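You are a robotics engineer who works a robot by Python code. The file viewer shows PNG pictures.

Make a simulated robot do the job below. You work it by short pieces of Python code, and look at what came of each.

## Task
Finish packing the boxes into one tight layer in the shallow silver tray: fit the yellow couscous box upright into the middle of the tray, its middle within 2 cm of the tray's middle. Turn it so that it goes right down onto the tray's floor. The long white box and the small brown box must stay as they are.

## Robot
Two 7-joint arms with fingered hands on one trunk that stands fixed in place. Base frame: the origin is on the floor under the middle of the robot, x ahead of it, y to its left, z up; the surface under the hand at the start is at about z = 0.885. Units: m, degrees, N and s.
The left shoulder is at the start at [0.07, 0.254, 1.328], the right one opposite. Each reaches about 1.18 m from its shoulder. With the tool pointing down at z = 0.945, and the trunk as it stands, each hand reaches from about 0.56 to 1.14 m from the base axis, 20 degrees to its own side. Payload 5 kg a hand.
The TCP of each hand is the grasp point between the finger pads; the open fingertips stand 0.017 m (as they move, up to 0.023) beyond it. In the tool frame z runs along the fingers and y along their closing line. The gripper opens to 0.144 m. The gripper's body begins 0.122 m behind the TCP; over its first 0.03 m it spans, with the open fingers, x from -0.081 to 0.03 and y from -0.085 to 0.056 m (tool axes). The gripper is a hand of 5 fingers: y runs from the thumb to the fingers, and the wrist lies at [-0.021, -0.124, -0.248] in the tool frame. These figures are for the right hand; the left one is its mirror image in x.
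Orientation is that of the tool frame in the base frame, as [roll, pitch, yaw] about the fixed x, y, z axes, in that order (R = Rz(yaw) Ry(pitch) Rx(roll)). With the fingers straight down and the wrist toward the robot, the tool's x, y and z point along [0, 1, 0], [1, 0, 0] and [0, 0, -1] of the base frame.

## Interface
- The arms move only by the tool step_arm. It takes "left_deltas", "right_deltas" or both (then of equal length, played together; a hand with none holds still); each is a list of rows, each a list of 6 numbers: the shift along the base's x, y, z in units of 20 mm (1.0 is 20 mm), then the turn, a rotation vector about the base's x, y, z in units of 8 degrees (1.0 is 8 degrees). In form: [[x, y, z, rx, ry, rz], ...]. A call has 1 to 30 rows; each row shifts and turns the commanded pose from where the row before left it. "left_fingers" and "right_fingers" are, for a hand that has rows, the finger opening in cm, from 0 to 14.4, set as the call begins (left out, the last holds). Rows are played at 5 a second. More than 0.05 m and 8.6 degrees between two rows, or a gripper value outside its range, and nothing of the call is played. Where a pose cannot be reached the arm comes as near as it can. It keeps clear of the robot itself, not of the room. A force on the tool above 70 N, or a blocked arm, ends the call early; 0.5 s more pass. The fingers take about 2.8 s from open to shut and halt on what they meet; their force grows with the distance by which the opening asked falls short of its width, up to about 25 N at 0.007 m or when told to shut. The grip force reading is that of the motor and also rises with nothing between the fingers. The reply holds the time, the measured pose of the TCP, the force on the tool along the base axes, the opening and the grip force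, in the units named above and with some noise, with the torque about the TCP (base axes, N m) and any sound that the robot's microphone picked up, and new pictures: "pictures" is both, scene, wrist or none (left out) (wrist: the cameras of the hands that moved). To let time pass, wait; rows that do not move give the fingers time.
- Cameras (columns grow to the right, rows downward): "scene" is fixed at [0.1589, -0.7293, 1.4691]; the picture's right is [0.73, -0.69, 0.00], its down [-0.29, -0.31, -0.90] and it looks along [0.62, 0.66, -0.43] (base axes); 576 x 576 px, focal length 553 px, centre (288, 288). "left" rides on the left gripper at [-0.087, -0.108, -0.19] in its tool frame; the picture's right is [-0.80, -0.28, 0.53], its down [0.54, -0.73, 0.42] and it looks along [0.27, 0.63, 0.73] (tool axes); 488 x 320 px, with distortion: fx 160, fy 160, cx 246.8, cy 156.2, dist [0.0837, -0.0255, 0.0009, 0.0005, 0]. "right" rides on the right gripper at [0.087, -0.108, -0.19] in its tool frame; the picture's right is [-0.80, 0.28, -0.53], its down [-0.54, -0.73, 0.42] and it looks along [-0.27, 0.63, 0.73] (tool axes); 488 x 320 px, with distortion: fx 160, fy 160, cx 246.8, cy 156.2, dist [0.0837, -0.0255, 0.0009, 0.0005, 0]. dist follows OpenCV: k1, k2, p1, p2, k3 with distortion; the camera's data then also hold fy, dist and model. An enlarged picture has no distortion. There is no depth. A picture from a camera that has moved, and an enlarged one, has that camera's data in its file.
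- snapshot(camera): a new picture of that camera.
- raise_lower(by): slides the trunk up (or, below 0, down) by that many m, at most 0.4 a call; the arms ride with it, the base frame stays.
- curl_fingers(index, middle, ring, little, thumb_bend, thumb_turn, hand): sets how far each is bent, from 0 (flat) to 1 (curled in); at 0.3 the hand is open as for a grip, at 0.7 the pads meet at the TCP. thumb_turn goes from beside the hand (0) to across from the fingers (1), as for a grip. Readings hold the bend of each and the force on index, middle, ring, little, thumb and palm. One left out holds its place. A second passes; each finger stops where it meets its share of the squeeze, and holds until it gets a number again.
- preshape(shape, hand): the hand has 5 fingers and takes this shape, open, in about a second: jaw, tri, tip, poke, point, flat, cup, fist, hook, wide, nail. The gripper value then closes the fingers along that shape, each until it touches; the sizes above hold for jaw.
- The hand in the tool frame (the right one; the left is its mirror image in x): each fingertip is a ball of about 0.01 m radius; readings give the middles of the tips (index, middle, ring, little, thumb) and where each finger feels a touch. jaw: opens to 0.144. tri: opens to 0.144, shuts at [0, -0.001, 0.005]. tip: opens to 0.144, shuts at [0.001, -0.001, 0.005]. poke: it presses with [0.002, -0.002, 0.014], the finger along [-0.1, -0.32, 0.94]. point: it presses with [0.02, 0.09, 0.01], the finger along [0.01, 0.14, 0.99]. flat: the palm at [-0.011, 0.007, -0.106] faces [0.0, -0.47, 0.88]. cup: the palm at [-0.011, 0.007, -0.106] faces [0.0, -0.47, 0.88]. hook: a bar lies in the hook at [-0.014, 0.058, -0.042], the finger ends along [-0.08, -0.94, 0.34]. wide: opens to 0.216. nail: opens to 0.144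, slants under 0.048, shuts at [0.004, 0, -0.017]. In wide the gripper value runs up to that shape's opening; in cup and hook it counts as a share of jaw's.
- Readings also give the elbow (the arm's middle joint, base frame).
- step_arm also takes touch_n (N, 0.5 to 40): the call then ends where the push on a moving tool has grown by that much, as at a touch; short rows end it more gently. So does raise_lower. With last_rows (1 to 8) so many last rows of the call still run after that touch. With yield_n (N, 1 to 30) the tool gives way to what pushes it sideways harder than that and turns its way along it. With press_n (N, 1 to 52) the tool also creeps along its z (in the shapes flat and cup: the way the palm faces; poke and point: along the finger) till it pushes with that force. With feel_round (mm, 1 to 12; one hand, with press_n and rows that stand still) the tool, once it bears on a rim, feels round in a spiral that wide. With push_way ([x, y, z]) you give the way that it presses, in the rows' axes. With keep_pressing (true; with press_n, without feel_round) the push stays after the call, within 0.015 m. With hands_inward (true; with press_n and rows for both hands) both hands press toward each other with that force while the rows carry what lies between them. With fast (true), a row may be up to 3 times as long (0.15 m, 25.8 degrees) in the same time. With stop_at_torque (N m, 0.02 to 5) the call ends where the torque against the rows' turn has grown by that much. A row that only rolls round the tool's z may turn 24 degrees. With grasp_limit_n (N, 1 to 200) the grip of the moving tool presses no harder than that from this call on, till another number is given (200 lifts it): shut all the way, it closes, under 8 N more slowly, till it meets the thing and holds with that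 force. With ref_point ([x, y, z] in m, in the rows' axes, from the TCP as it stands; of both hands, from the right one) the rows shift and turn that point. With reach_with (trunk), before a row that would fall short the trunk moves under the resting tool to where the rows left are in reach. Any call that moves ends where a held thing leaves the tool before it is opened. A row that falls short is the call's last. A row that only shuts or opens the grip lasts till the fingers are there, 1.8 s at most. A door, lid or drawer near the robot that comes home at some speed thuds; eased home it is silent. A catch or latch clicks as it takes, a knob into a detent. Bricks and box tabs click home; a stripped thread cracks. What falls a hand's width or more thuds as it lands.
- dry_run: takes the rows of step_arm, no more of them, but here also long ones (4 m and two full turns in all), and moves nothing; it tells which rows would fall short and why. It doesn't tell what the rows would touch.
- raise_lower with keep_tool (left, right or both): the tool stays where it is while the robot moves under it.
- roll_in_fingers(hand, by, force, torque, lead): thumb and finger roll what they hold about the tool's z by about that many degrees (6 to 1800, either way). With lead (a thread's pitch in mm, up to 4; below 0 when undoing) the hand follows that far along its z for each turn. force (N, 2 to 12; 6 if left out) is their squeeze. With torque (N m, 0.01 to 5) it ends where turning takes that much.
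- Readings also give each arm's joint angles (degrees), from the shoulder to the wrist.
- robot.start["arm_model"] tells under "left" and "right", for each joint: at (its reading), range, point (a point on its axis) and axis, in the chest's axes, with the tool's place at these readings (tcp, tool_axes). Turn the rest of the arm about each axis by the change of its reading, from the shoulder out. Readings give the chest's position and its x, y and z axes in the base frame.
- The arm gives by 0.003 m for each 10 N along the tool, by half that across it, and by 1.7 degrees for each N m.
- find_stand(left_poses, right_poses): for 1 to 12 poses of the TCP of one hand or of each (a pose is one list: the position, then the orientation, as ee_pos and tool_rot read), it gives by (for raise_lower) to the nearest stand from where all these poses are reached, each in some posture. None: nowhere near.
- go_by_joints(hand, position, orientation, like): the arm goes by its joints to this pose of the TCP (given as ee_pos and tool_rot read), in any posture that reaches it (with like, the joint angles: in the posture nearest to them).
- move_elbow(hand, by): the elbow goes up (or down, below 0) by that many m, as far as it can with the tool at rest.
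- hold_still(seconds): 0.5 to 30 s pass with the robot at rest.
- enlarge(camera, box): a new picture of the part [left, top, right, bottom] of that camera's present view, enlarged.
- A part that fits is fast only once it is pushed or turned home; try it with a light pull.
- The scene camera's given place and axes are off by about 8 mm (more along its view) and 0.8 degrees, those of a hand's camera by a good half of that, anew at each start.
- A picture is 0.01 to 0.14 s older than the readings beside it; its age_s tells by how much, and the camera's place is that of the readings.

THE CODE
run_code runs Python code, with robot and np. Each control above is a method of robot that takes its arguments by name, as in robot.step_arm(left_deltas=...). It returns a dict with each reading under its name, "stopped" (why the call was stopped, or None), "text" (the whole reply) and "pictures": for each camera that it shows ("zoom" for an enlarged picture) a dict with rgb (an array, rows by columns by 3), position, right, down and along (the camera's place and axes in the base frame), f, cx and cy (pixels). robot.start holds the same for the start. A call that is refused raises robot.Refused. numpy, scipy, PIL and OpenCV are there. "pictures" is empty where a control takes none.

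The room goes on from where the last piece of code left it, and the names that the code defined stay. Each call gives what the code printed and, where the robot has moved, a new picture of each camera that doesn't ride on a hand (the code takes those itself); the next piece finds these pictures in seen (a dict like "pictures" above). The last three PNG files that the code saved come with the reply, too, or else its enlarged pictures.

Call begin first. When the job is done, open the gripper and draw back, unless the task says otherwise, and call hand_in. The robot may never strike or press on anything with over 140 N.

Request:
begin()

```text
The code runs in /workdir/runs/start0.
clock: 0.0
left_ee_pos: [0.861, 0.0847, 1.1923]
left_tool_rot: [-179.9, 0.0, 90.0]
left_force: [1.4, 0.0, -0.8]
left_ft_torque: [0.01, 0.01, 0.0]
left_width: 0.1436
left_finger_force: 0.1
left_shape: jaw
left_bend: [0.3, 0.3, 0.3, 0.3, 0.3, 0.97]
left_finger forces: [0.1, 0.1, 0.0, 0.0, 0.0, 0.0]
left_fingertips: [[-0.0093, 0.0817, 0.0048], [0.0164, 0.0814, 0.007], [0.0387, 0.0833, -0.0004], [0.0617, 0.0798, -0.026], [-0.0002, -0.0832, 0.0024]]
left_joint angles: [62.3, 8.8, -28.8, 90.2, 20.1, -107.9, 30.1]
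left_elbow: [0.4952, 0.3103, 1.1395]
right_ee_pos: [0.5538, -0.5352, 1.1376]
right_tool_rot: [-179.9, 0.0, 89.9]
right_force: [0.4, 0.5, 0.6]
right_ft_torque: [-0.02, 0.01, 0.01]
right_width: 0.1433
right_finger_force: 0.0
right_shape: jaw
right_bend: [0.3, 0.3, 0.3, 0.3, 0.3, 0.97]
right_finger forces: [0.0, 0.1, 0.0, 0.0, 0.1, 0.0]
right_fingertips: [[0.0083, 0.0808, 0.0046], [-0.0164, 0.082, 0.0064], [-0.0395, 0.0833, 0.0004], [-0.0608, 0.0799, -0.027], [0.0002, -0.0831, 0.0031]]
right_joint angles: [-12.3, 70.5, 34.6, 126.8, 69.9, -84.6, 24.5]
right_elbow: [0.0705, -0.7014, 1.188]
trunk travel left (down, up): [-0.425, 0.515]
chest position: [0.0068, -0.0032, 1.3267]
chest axes: [[1.0, 0.0, -0.005], [0.0, 1.0, 0.0023], [0.005, -0.0023, 1.0]]
at 0 s; pictures: scene
```

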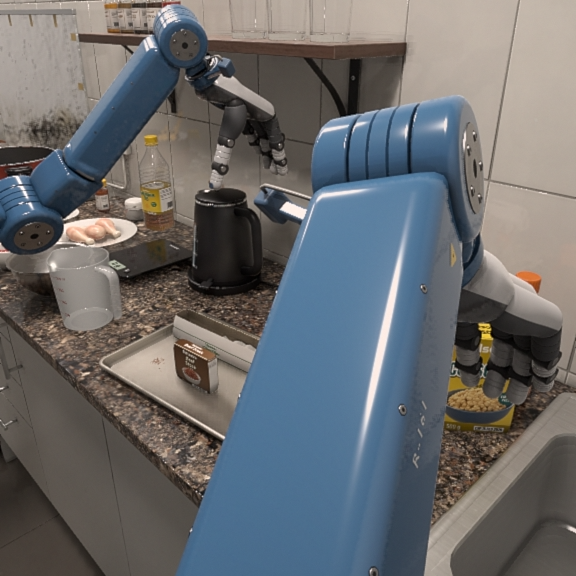

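```python
from PIL import Image
import json
print({k:v for k,v in robot.start.items() if k not in ('pictures','text')})
def save(p,name,scale=1):
    im=Image.fromarray(p['rgb'])
    if scale!=1: im=im.resize((int(im.width*scale),int(im.height*scale)),Image.LANCZOS)
    im.save(name)
for c in ('left','right'):
    r=robot.snapshot(camera=c)
    p=r['pictures'][c]
    print({k:v for k,v in p.items() if k!='rgb'})
    save(p,c+'.png',2)
```

```text
{'stopped': None, 'clock': 0.0, 'left_ee_pos': [0.861, 0.0847, 1.1923], 'left_tool_rot': [-179.9, 0.0, 90.0], 'left_force': [1.4, 0.0, -0.8], 'left_ft_torque': [0.01, 0.01, 0.0], 'left_width': 0.1436, 'left_finger_force': 0.1, 'left_shape': 'jaw', 'left_bend': [0.3, 0.3, 0.3, 0.3, 0.3, 0.97], 'left_finger forces': [0.1, 0.1, 0.0, 0.0, 0.0, 0.0], 'left_fingertips': [[-0.0093, 0.0817, 0.0048], [0.0164, 0.0814, 0.007], [0.0387, 0.0833, -0.0004], [0.0617, 0.0798, -0.026], [-0.0002, -0.0832, 0.0024]], 'left_joint angles': [62.3, 8.8, -28.8, 90.2, 20.1, -107.9, 30.1], 'left_elbow': [0.4952, 0.3103, 1.1395], 'right_ee_pos': [0.5538, -0.5352, 1.1376], 'right_tool_rot': [-179.9, 0.0, 89.9], 'right_force': [0.4, 0.5, 0.6], 'right_ft_torque': [-0.02, 0.01, 0.01], 'right_width': 0.1433, 'right_finger_force': 0.0, 'right_shape': 'jaw', 'right_bend': [0.3, 0.3, 0.3, 0.3, 0.3, 0.97], 'right_finger forces': [0.0, 0.1, 0.0, 0.0, 0.1, 0.0], 'right_fingertips': [[0.0083, 0.0808, 0.0046], [-0.0164, 0.082, 0.0064], [-0.0395, 0.0833, 0.0004], [-0.0608, 0.0799, -0.027], [0.0002, -0.0831, 0.0031]], 'right_joint angles': [-12.3, 70.5, 34.6, 126.8, 69.9, -84.6, 24.5], 'right_elbow': [0.0705, -0.7014, 1.188], 'trunk travel left (down, up)': [-0.425, 0.515], 'chest position': [0.0068, -0.0032, 1.3267], 'chest axes': [[1.0, 0.0, -0.005], [0.0, 1.0, 0.0023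], [0.005, -0.0023, 1.0]], 'arm_model': {'left': {'at': [62.32, 8.84, -28.77, 90.18, 20.08, -107.92, 30.09], 'range': [[-66.0, 170.0], [-23.0, 147.0], [-147.0, 147.0], [2.0, 144.0], [-164.0, 164.0], [-115.0, 115.0], [-172.0, 172.0]], 'point': [[0.0633, 0.1747, 0.0004], [0.0633, 0.2568, 0.0002], [0.1865, 0.2782, -0.0637], [0.4904, 0.3115, -0.1866], [0.5857, 0.2513, -0.0992], [0.7227, 0.112, 0.1201], [0.7562, 0.1118, 0.0765]], 'axis': [[0.0, -1.0, 0.0023], [0.4601, 0.002, 0.8878], [-0.8773, -0.1526, 0.455], [-0.1018, -0.8673, -0.4873], [-0.4662, 0.4743, -0.7468], [-0.3974, -0.8665, -0.3022], [-0.6086, 0.0023, 0.7935]], 'slides': [False, False, False, False, False, False, False], 'tcp': [0.8491, 0.0899, -0.127], 'tool_axes': [[-0.0005, 1.0, -0.0033], [1.0, 0.0005, 0.0085], [0.0085, -0.0033, -1.0]]}, 'right': {'at': [-12.34, 70.5, 34.62, 126.81, 69.88, -84.6, 24.49], 'range': [[-66.0, 170.0], [-23.0, 147.0], [-147.0, 147.0], [2.0, 144.0], [-164.0, 164.0], [-115.0, 115.0], [-172.0, 172.0]], 'point': [[0.0633, -0.1686, 0.0012], [0.0633, -0.2507, 0.0013], [0.0535, -0.3831, -0.0442], [0.0629, -0.6988, -0.138], [0.1875, -0.6721, -0.0739], [0.4153, -0.5505, 0.0661], [0.4489, -0.5507, 0.0225]], 'axis': [[0.0, -1.0, 0.0023], [-0.978, 0.0005, 0.2087], [-0.0697, -0.9434, -0.3243], [-0.3937, -0.2727, 0.8779], [0.7756, 0.4141, 0.4764], [0.3279, -0.9092, 0.2565], [0.61, -0.0036, -0.7924]], 'slides': [False, False, False, False, False, False, False], 'tcp': [0.5422, -0.5302, -0.1809], 'tool_axes': [[0.0006, 1.0, -0.004], [0.9999, -0.0006, 0.0102], [0.0102, -0.0041, -0.9999]]}}}
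{'position': array([ 0.7529, -0.0031,  1.3812]), 'right': array([-0.283 , -0.7961, -0.535 ]), 'down': array([-0.7277,  0.5416, -0.4209]), 'along': array([ 0.6248,  0.2702, -0.7326]), 'f': 160.0, 'cx': 246.8, 'cy': 156.2, 'fy': 160.0, 'dist': array([ 0.0837, -0.0255,  0.0009,  0.0005,  0.    ]), 'model': 'radial', 'age_s': 0.054}
{'position': array([ 0.4449, -0.4487,  1.3252]), 'right': array([ 0.2835, -0.7963,  0.5343]), 'down': array([-0.7259, -0.5423, -0.423 ]), 'along': array([ 0.6266, -0.2679, -0.7318]), 'f': 160.0, 'cx': 246.8, 'cy': 156.2, 'fy': 160.0, 'dist': array([ 0.0837, -0.0255,  0.0009,  0.0005,  0.    ]), 'model': 'radial', 'age_s': 0.029}
at 0 s; pictures: left.png, right.png
```

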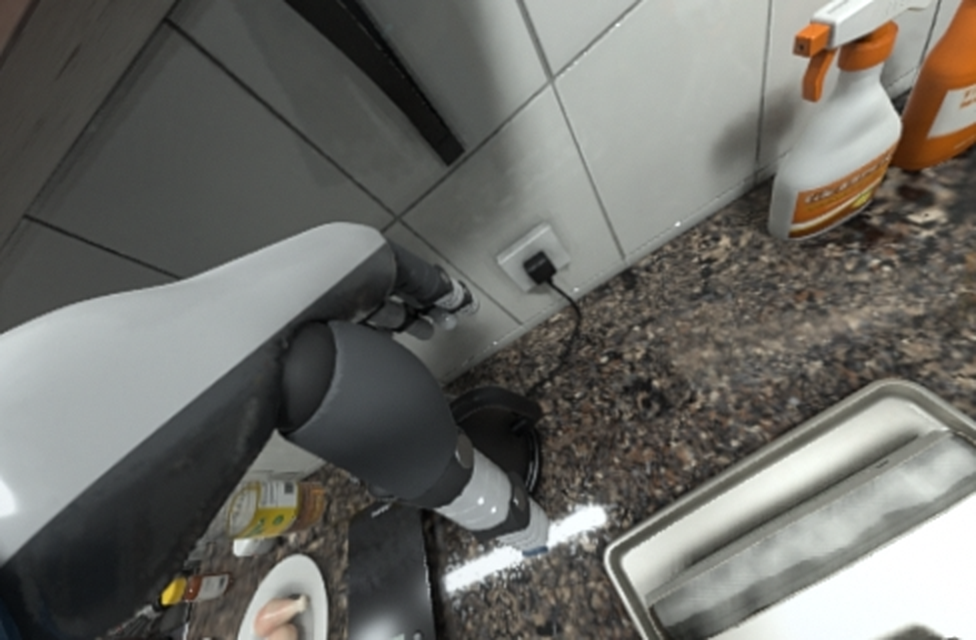

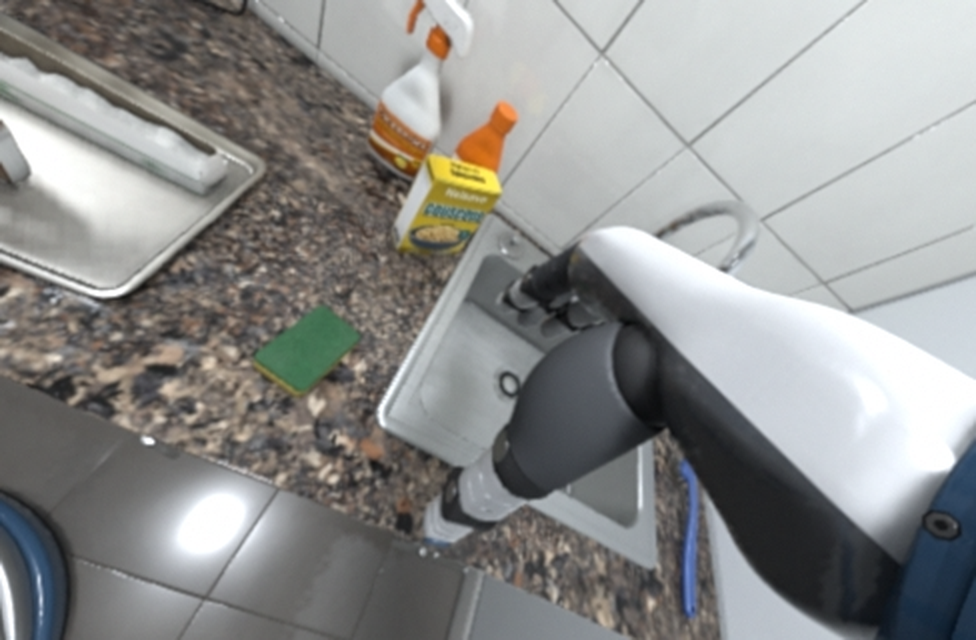

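```python
import cv2
from scipy.spatial.transform import Rotation as Rot
np.set_printoptions(precision=4,suppress=True,linewidth=160)
def ray(p,u,v):
    if p.get('dist') is not None:
        K=np.array([[p['f'],0,p['cx']],[0,p.get('fy',p['f']),p['cy']],[0,0,1]])
        xy=cv2.undistortPointsIter(np.array([[[u,v]]],float),K,np.array(p['dist'],float),None,None,(3,100,1e-9))[0,0]
    else:
        xy=np.array([(u-p['cx'])/p['f'],(v-p['cy'])/p['f']])
    d=np.array(p['right'])*xy[0]+np.array(p['down'])*xy[1]+np.array(p['along'])
    return np.array(p['position']),d/np.linalg.norm(d)
def onz(p,u,v,z):
    o,d=ray(p,u,v); return o+d*(z-o[2])/d[2]
def proj(p,P):
    P=np.atleast_2d(P)-np.array(p['position'])
    x=P@np.array(p['right']);y=P@np.array(p['down']);z=P@np.array(p['along'])
    x=x/z;y=y/z
    if p.get('dist') is not None:
        k1,k2,p1,p2,k3=p['dist'];r2=x*x+y*y;f=1+k1*r2+k2*r2**2+k3*r2**3
        x,y=x*f+2*p1*x*y+p2*(r2+2*x*x),y*f+p1*(r2+2*y*y)+2*p2*x*y
    return np.stack([x*p['f']+p['cx'],y*p.get('fy',p['f'])+p['cy']],1)
def tri(rays):
    A=np.zeros((3,3));b=np.zeros(3)
    for o,d in rays:
        M=np.eye(3)-np.outer(d,d);A+=M;b+=M@o
    P=np.linalg.solve(A,b)
    return P,[np.linalg.norm(np.cross(P-o,d)) for o,d in rays]
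S0=robot.start['pictures']['scene']
R0=robot.snapshot(camera='right')['pictures']['right']
L0=robot.snapshot(camera='left')['pictures']['left']
print({k:v for k,v in S0.items() if k!='rgb'})
for n,u,v in [('tray near left',100,362),('tray far left',185,310),('cous bottom l',445,432),('cous bottom r',510,431),('brown b',211,393),('brown b2',176,376)]:
    print(n,onz(S0,u,v,0.885 if 'tray' not in n else 0.905))
for n,u,v in [('tray near right',110,298),('tray far right',265,163),('cous bl',397,250),('cous br',460,255),('sponge',305,350)]:
    print(n,onz(R0,u/2,v/2,0.885 if 'tray' not in n else 0.905))
for n,u,v in [('tray far left',607,548),('tray far right',895,380)]:
    print(n,onz(L0,u/2,v/2,0.905))
r=robot.enlarge(camera='scene',box=[80,270,300,490]); save(r['pictures']['zoom'],'z1.png')
r=robot.enlarge(camera='right',box=[170,50,290,150]); save(r['pictures']['zoom'],'z2.png')
r=robot.enlarge(camera='right',box=[0,0,160,160]); save(r['pictures']['zoom'],'z3.png')
print({k:(v if k!='rgb' else v.shape) for k,v in r['pictures']['zoom'].items()})
```

```text
{'position': array([ 0.1589, -0.7293,  1.4691]), 'right': array([ 0.726 , -0.6877,  0.    ]), 'down': array([-0.2944, -0.3108, -0.9037]), 'along': array([ 0.6215,  0.6561, -0.4282]), 'f': 552.8, 'cx': 288.0, 'cy': 288.0, 'age_s': 0.027}
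tray near left [0.5032 0.1421 0.905 ]
tray far left [0.7356 0.2087 0.905 ]
cous bottom l [ 0.8199 -0.395   0.885 ]
cous bottom r [ 0.8973 -0.465   0.885 ]
brown b [ 0.6112 -0.0546  0.885 ]
brown b2 [0.5954 0.0324 0.885 ]
tray near right [ 0.553  -0.2401  0.905 ]
tray far right [ 0.7954 -0.2078  0.905 ]
cous bl [ 0.8157 -0.4079  0.885 ]
cous br [ 0.8942 -0.5028  0.885 ]
sponge [ 0.599  -0.3969  0.885 ]
tray far left [0.759  0.1471 0.905 ]
tray far right [ 0.8024 -0.187   0.905 ]
{'position': array([ 0.4449, -0.4487,  1.3252]), 'right': array([ 0.2835, -0.7963,  0.5343]), 'down': array([-0.7259, -0.5423, -0.423 ]), 'along': array([ 0.6266, -0.2679, -0.7318]), 'f': 312.7, 'cx': 571.4, 'cy': 313.6, 'age_s': 0.029, 'rgb': (321, 488, 3)}
at 0 s; pictures: z1.png, z2.png, z3.png
```

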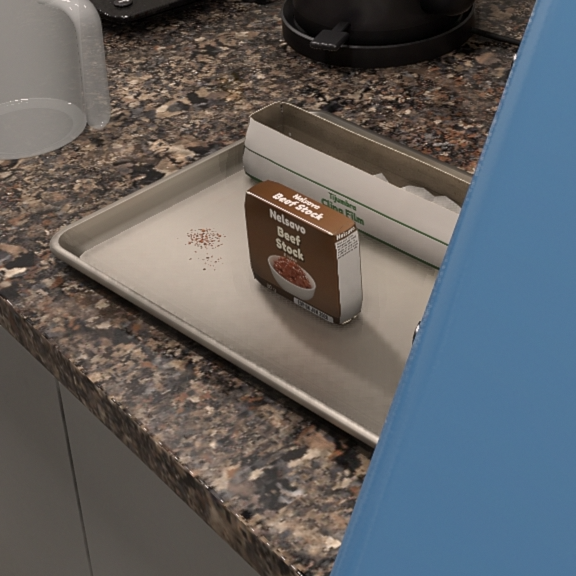

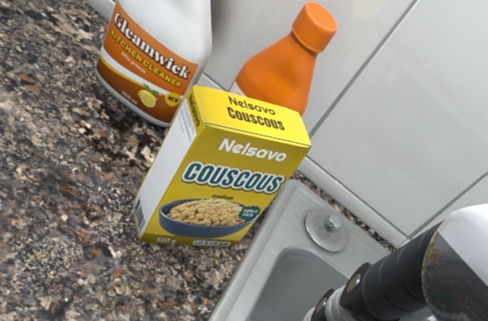

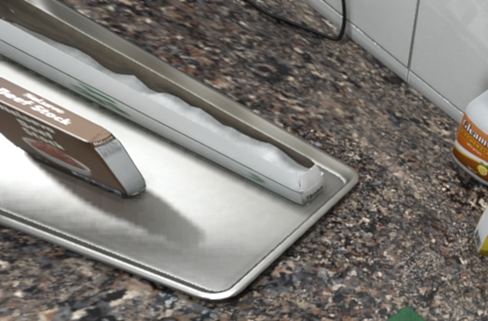

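```python
last=dict(robot.start)
def upd(r):
    global last
    for k,v in r.items():
        if k not in('pictures','text'): last[k]=v
    return r
def pose(h):
    return np.array(last[h+'_ee_pos'],float),Rot.from_euler('xyz',last[h+'_tool_rot'],degrees=True)
def Rdown(yaw): return Rot.from_euler('xyz',[180,0,yaw],degrees=True)
def rows_to(h,P=None,R=None,step=0.025,rstep=6,n=None):
    p0,R0_=pose(h)
    dp=np.zeros(3) if P is None else np.array(P)-p0
    rv=np.zeros(3) if R is None else np.degrees((R*R0_.inv()).as_rotvec())
    if n is None: n=max(1,int(np.ceil(max(np.linalg.norm(dp)/step,np.linalg.norm(rv)/rstep))))
    return [list(dp/n/0.02)+list(rv/n/8) for _ in range(n)]
def show(h,r=None):
    print(h,'pos',last[h+'_ee_pos'],'rot',last[h+'_tool_rot'],'F',last[h+'_force'],'T',last[h+'_ft_torque'],'w',last[h+'_width'],'gf',last[h+'_finger_force'],'elbow',last[h+'_elbow'],'stopped',last['stopped'],'t',last['clock'])
def move(h,P=None,R=None,step=0.025,rstep=6,n=None,**kw):
    rows=rows_to(h,P,R,step,rstep,n)
    while rows:
        r=upd(robot.step_arm(**{h+'_deltas':rows[:30]},**kw)); rows=rows[30:]
        if r['stopped']: print(r['text']);break
    show(h); return r
def snap(c): return robot.snapshot(camera=c)['pictures'][c]
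def zoom(c,box,name=None,scale=1):
    p=robot.enlarge(camera=c,box=[int(b) for b in box])['pictures']['zoom']
    if name: save(p,name,scale)
    return p
rows=rows_to('left',[0.66,0.12,1.22],Rdown(90))
print(robot.dry_run(left_deltas=rows)['text'])
move('left',[0.66,0.12,1.22],Rdown(90))
L1=snap('left'); save(L1,'left.png',2)
```

```text
every row is in reach
left fingertips at the last pose, as now bent (base frame): [[0.74, 0.112, 1.216], [0.741, 0.137, 1.215], [0.742, 0.16, 1.221], [0.739, 0.182, 1.247], [0.576, 0.121, 1.217]]
left pos [0.6592, 0.12, 1.2197] rot [-179.9, 0.0, 90.0] F [-0.3, -0.1, 0.4] T [0.0, 0.0, 0.02] w 0.1437 gf 0.1 elbow [0.4624, 0.4877, 1.2144] stopped None t 3.0
at 3 s; pictures: scene, left.png
```

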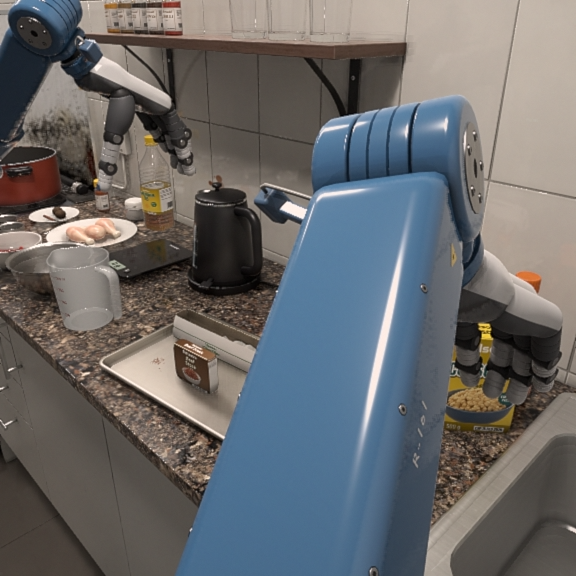

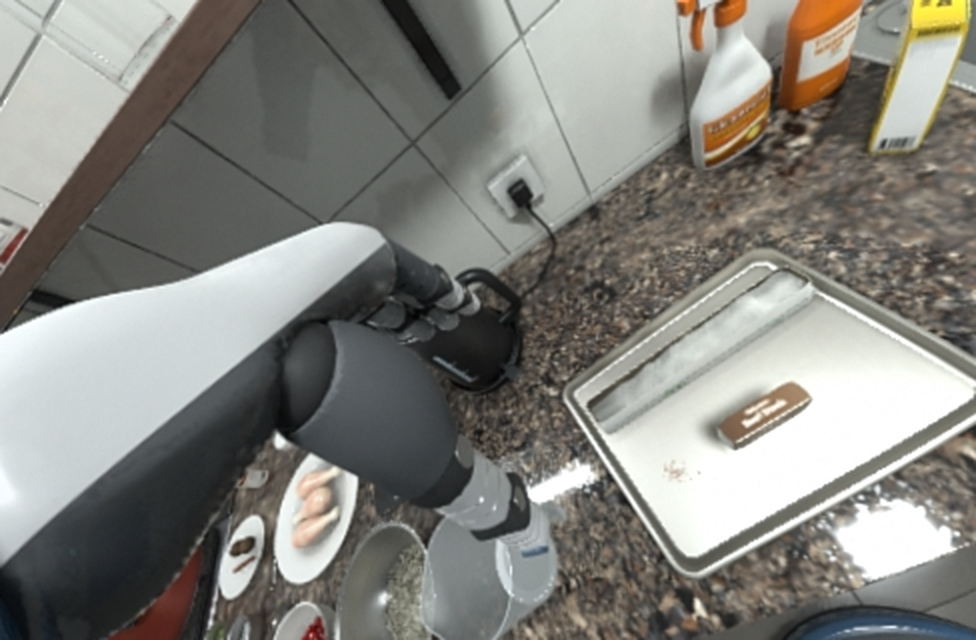

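```python
from PIL import ImageDraw
def ortho(p,z,x0,x1,y0,y1,res=0.0005,name=None,grid=0.05,pts=None):
    # image: up = +x, left = +y
    xs=np.arange(x1,x0,-res); ys=np.arange(y1,y0,-res)
    X,Y=np.meshgrid(xs,ys,indexing='ij')
    uv=proj(p,np.stack([X.ravel(),Y.ravel(),np.full(X.size,z)],1))
    im=cv2.remap(p['rgb'],uv[:,0].reshape(X.shape).astype(np.float32),uv[:,1].reshape(X.shape).astype(np.float32),cv2.INTER_CUBIC)
    I=Image.fromarray(im);d=ImageDraw.Draw(I)
    if grid:
        for x in np.arange(np.ceil(x0/grid)*grid,x1,grid):
            v=(x1-x)/res; d.line([(0,v),(I.width,v)],fill=(0,255,255),width=1); d.text((2,v+1),'%.2f'%x,fill=(255,255,0))
        for y in np.arange(np.ceil(y0/grid)*grid,y1,grid):
            u=(y1-y)/res; d.line([(u,0),(u,I.height)],fill=(0,255,255),width=1); d.text((u+2,2),'%.2f'%y,fill=(255,255,0))
    if pts is not None:
        for q in pts:
            u=(y1-q[1])/res;v=(x1-q[0])/res; d.ellipse([u-3,v-3,u+3,v+3],outline=(255,0,0))
    if name:I.save(name)
    return I
ZL1=zoom('left',[270,110,488,300],'z1.png',2)
ortho(L1,0.905,0.45,0.87,-0.3,0.22,name='o1.png')
ZL2=zoom('left',[330,0,488,100],'z2.png',2)
```

```text
at 3 s; pictures: z1.png, o1.png, z2.png
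```

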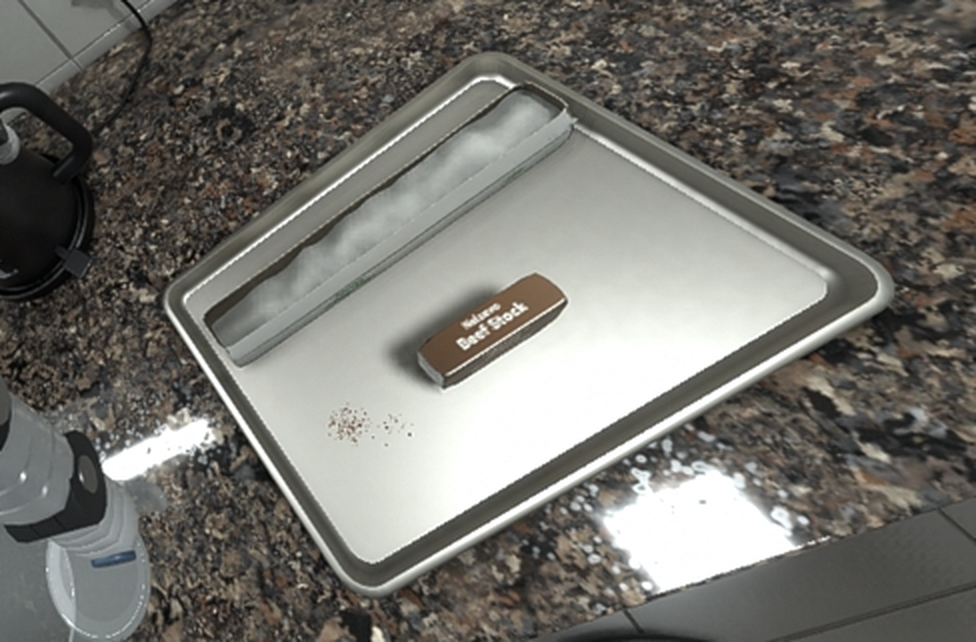

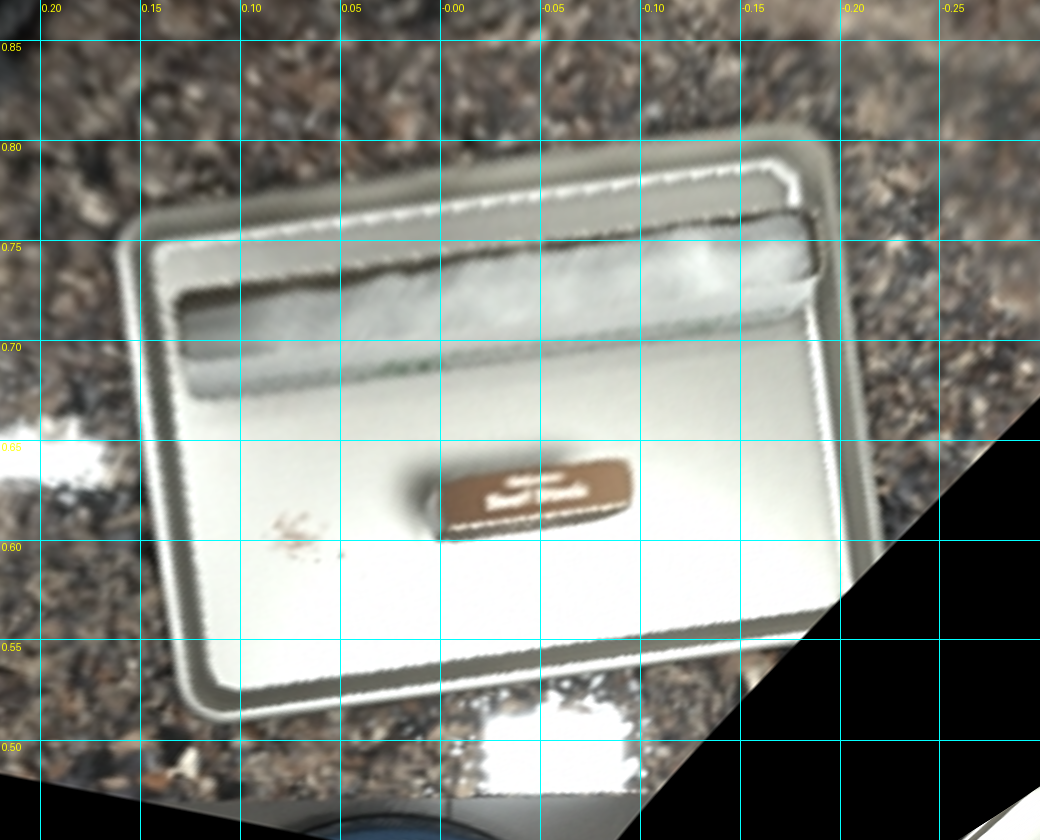

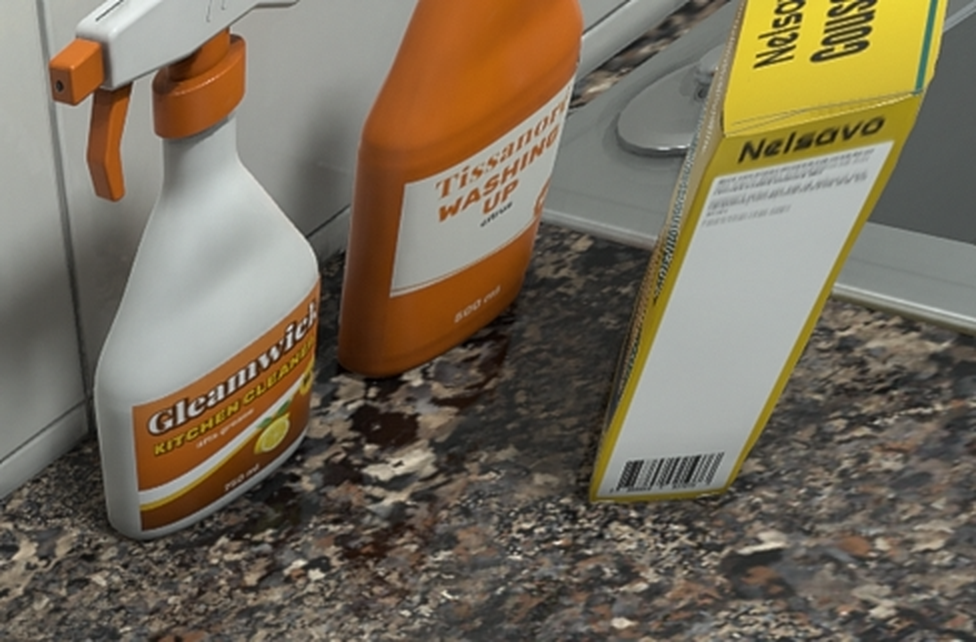

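```python
ZR0=zoom('right',[180,60,270,140],'z0.png',2)
ZL1c=zoom('left',[400,0,488,90])
rows=rows_to('right',[0.72,-0.40,1.24],Rdown(90))
print(robot.dry_run(right_deltas=rows)['text'])
move('right',[0.72,-0.40,1.24],Rdown(90))
R1=snap('right'); save(R1,'right.png',2)
```

```text
every row is in reach
right fingertips at the last pose, as now bent (base frame): [[0.799, -0.39, 1.236], [0.8, -0.415, 1.236], [0.801, -0.438, 1.242], [0.798, -0.46, 1.268], [0.635, -0.4, 1.238]]
right pos [0.7174, -0.3999, 1.2426] rot [-179.9, 0.1, 89.9] F [-0.6, -0.5, 0.0] T [0.01, -0.03, 0.02] w 0.1438 gf 0.0 elbow [0.2146, -0.6356, 1.5568] stopped None t 6.3
at 6 s; pictures: scene, z0.png, right.png
```

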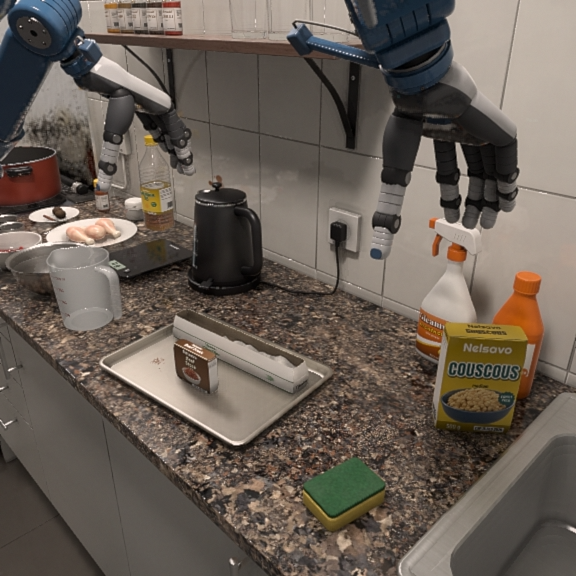

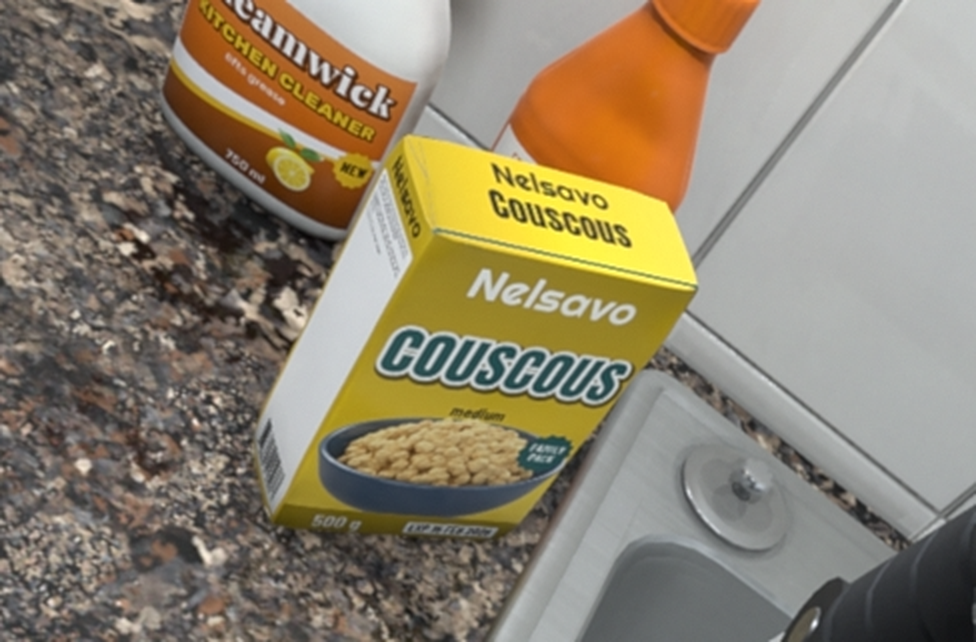

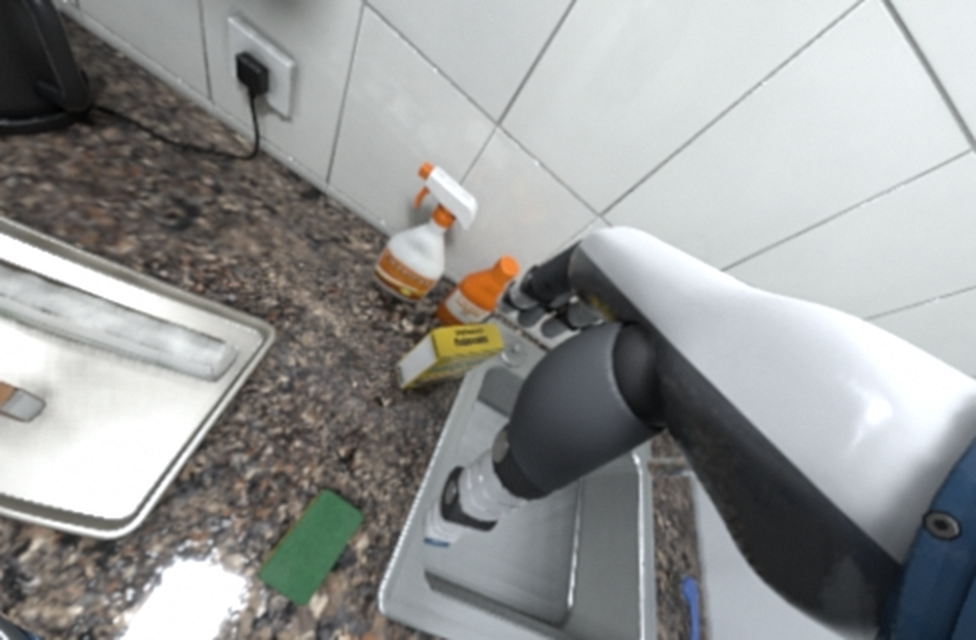

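```python
ZR1=zoom('right',[180,115,280,205],'z0.png',2)
ZS1=zoom('scene',[420,310,550,440],'z1.png',2)
ZS2=zoom('scene',[90,255,340,505],'z2.png',2)
```

```text
at 6 s; pictures: z0.png, z1.png, z2.png
```

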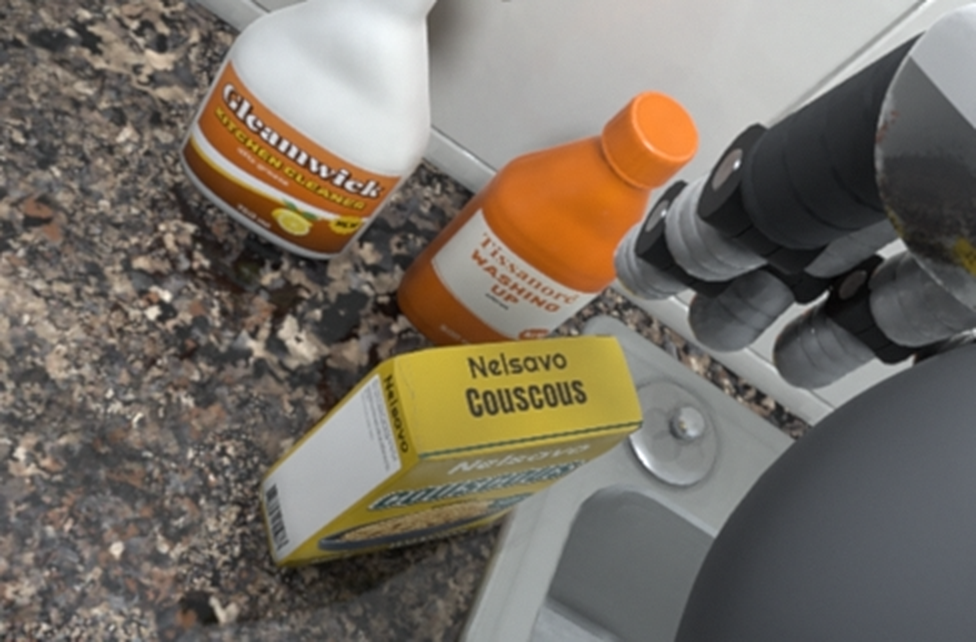

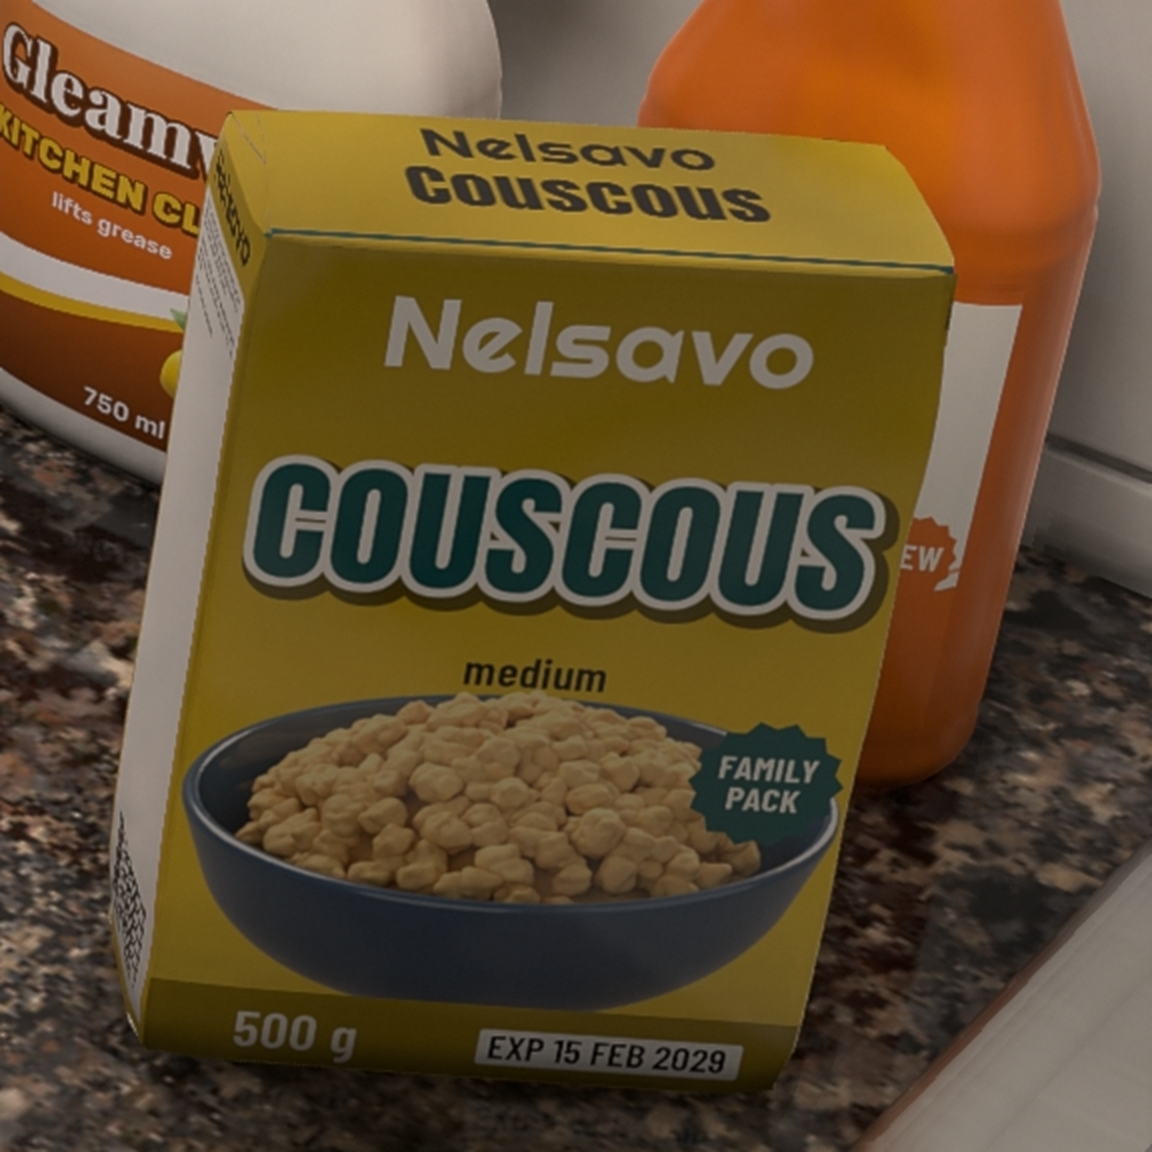

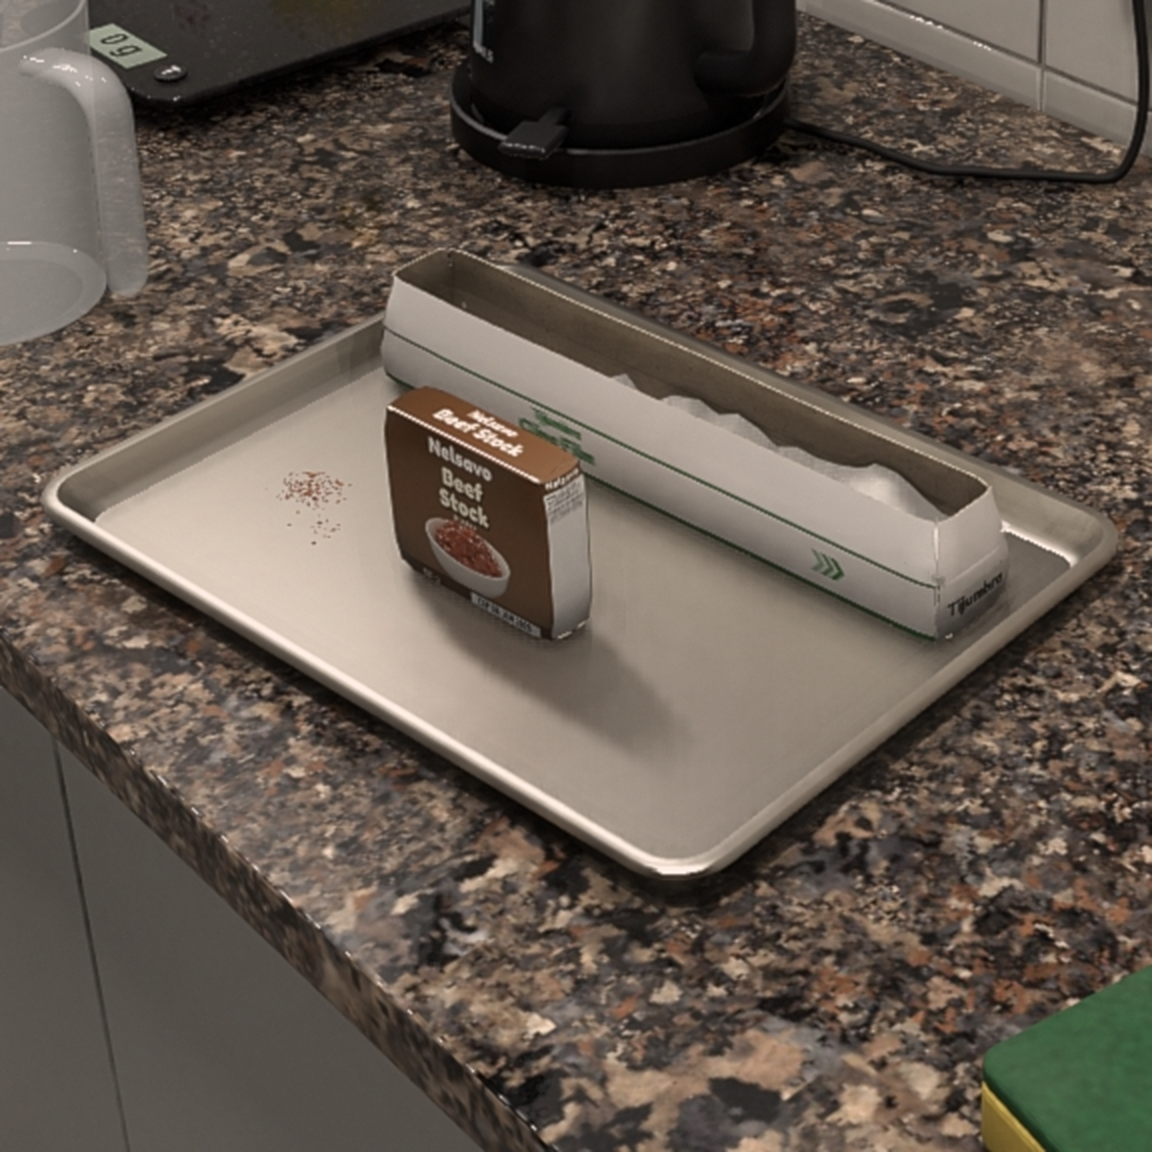

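```python
def T(obs,name=''):
    P,e=tri([ray(p,u/2,v/2) for p,u,v in obs]); print(name,P,np.round(np.array(e)*1000,1)); return P
C={}
C['TFL']=T([(ZR0,434,232),(ZR1,420,456),(ZS1,268,235),(ZL2,918,93)],'TFL')
C['TFR']=T([(ZR0,697,289),(ZR1,642,424),(ZS1,955,272)],'TFR')
C['TBL']=T([(ZR0,407,135),(ZR1,392,356),(ZS1,232,112),(ZL2,724,135)],'TBL')
C['TBR']=T([(ZR0,668,203),(ZR1,616,336),(ZS1,884,146)],'TBR')
C['BFL']=T([(ZR0,273,523),(ZR1,279,568),(ZS1,140,1045),(ZL2,724,495)],'BFL')
C['BBL']=T([(ZR0,255,450),(ZR1,261,487),(ZL2,591,500)],'BBL')
for n,o in [('TFL',[(ZR0,434,232),(ZR1,420,456)]),('TFR',[(ZR0,697,289),(ZR1,642,424)]),('TBL',[(ZR0,407,135),(ZR1,392,356)]),('TBR',[(ZR0,668,203),(ZR1,616,336)])]:
    T(o,n+' right only')
print('brown')
T([(ZS2,387,407),(ZL1,443,379)],'front left top')
T([(ZS2,545,486),(ZL1,567,303)],'front right top')
T([(ZS2,423,386),(ZL1,418,349)],'back left top')
T([(ZS2,580,462),(ZL1,537,272)],'back right top')
print('white')
T([(ZS2,393,274),(ZL1,227,346)],'front left top')
T([(ZS2,937,521),(ZL1,566,107)],'front right top')
T([(ZS2,937,638),(ZL1,573,130)],'front right bot')
T([(ZS2,450,249),(ZL1,203,317)],'back left top')
T([(ZS2,990,485),(ZL1,524,84)],'back right top')
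```

```text
TFL [ 0.8148 -0.398   1.0556] [12.1  7.8 14.2  9.6]
TFR [ 0.8646 -0.4816  1.0692] [9.8 6.3 6.9]
TBL [ 0.8464 -0.3717  1.0555] [12.6  7.6 14.6  9.4]
TBR [ 0.8936 -0.4566  1.0708] [10.5  6.7  7.7]
BFL [ 0.8147 -0.398   0.8888] [12.2  9.8 15.4 10.3]
BBL [ 0.8626 -0.3834  0.8625] [0.4 5.4 5.5]
TFL right only [ 0.8191 -0.4083  1.0464] [0.2 0.2]
TFR right only [ 0.888  -0.492   1.0477] [0.2 0.2]
TBL right only [ 0.8506 -0.3816  1.0468] [1.2 1.2]
TBR right only [ 0.9211 -0.4662  1.0478] [0.5 0.5]
brown
front left top [0.5906 0.0063 0.9704] [6.5 6.5]
front right top [ 0.6021 -0.0755  0.9684] [4.9 4.9]
back left top [0.6094 0.0081 0.9719] [7.8 7.8]
back right top [ 0.6211 -0.0741  0.9707] [6.8 6.8]
white
front left top [0.6666 0.1183 0.957 ] [8.3 8.3]
front right top [ 0.7099 -0.167   0.9495] [5.1 5.1]
front right bot [ 0.7055 -0.1754  0.9057] [7.9 7.9]
back left top [0.697  0.1241 0.9555] [6.3 6.3]
back right top [ 0.7401 -0.1629  0.9492] [4. 4.]
at 6 s; pictures: none, as the robot has not moved
```

```python
views=[]  # (camera, picture)
def tag(c,p,h=None):
    p['cam']=c; return p
for p in (R0,R1,ZR0,ZR1): p['cam']='right'
for p in (L0,L1,ZL1,ZL2,ZL1c): p['cam']='left'
for p in (S0,ZS1,ZS2): p['cam']='scene'
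S1=tag('scene',snap('scene'))
ZS3=tag('scene',zoom('scene',[230,270,460,500]))
ZR1b=tag('right',zoom('right',[60,80,230,230]))
ZL1b=tag('left',zoom('left',[270,60,488,200]))
for P,y in (([0.70,0.10,1.24],55),):
    print(robot.dry_run(left_deltas=rows_to('left',P,Rdown(y)))['text'])
    move('left',P,Rdown(y))
upd(robot.hold_still(seconds=0.6))
L2=tag('left',snap('left')); save(L2,'left.png',2)
```

```text
every row is in reach
left fingertips at the last pose, as now bent (base frame): [[0.761, 0.047, 1.236], [0.776, 0.066, 1.235], [0.79, 0.085, 1.241], [0.8, 0.105, 1.268], [0.632, 0.148, 1.238]]
left pos [0.6998, 0.1004, 1.2403] rot [-179.9, -0.2, 54.8] F [-0.4, 0.2, 0.1] T [0.01, 0.0, 0.0] w 0.1437 gf 0.2 elbow [0.4507, 0.5142, 1.2474] stopped None t 7.9
at 9 s; pictures: scene, left.png
```

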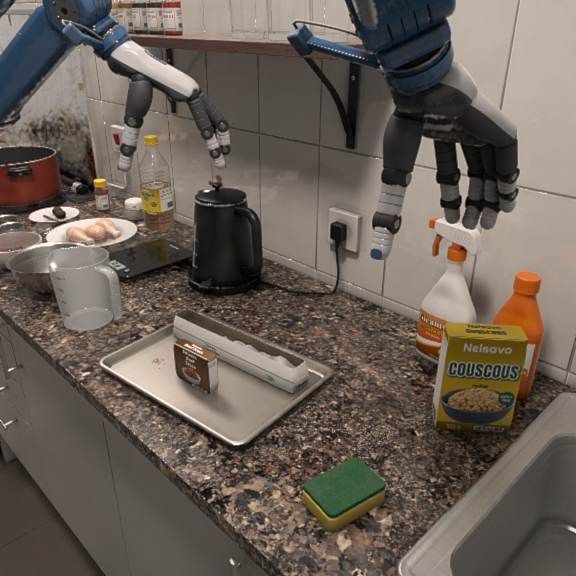

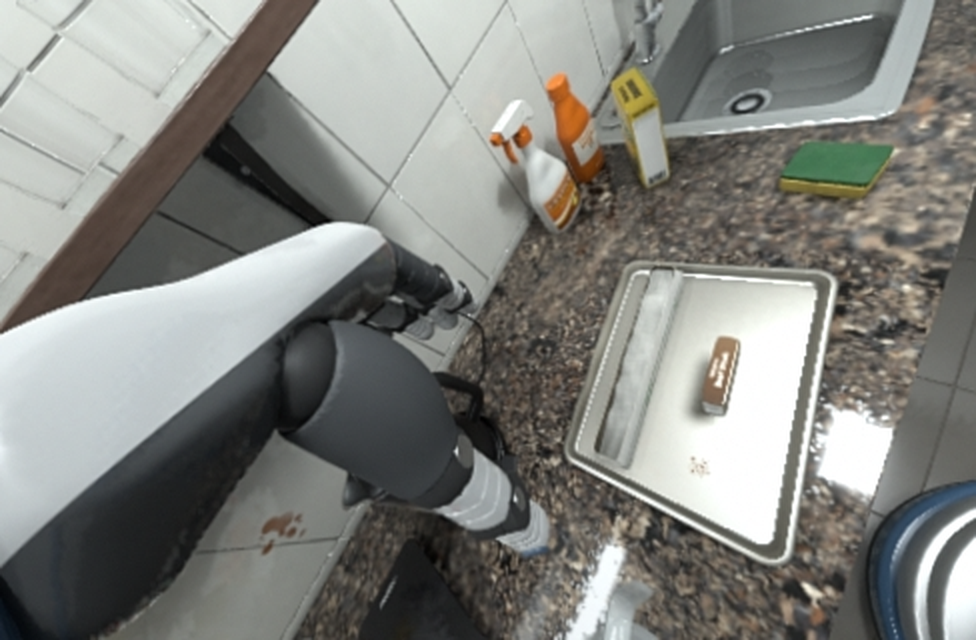

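```python
ZL2a=tag('left',zoom('left',[265,120,465,300],'z0.png',2))
ZL2b=tag('left',zoom('left',[270,30,460,150]))
ZL2c=tag('left',zoom('left',[280,25,370,105]))
P=[0.745,0.245,1.21]
print(robot.dry_run(left_deltas=rows_to('left',P,Rdown(80)))['text'])
move('left',[0.73,0.235,1.23],Rdown(80))
upd(robot.hold_still(seconds=0.6))
L3=tag('left',snap('left')); save(L3,'left.png',2)
```

```text
every row is in reach
left fingertips at the last pose, as now bent (base frame): [[0.824, 0.222, 1.206], [0.829, 0.246, 1.205], [0.834, 0.269, 1.211], [0.835, 0.291, 1.238], [0.664, 0.259, 1.208]]
left pos [0.7301, 0.2359, 1.2315] rot [179.9, 0.3, 79.9] F [0.2, -0.7, 0.8] T [-0.03, -0.03, 0.02] w 0.1437 gf 0.0 elbow [0.396, 0.5828, 1.2515] stopped None t 10.2
at 11 s; pictures: scene, z0.png, left.png
```

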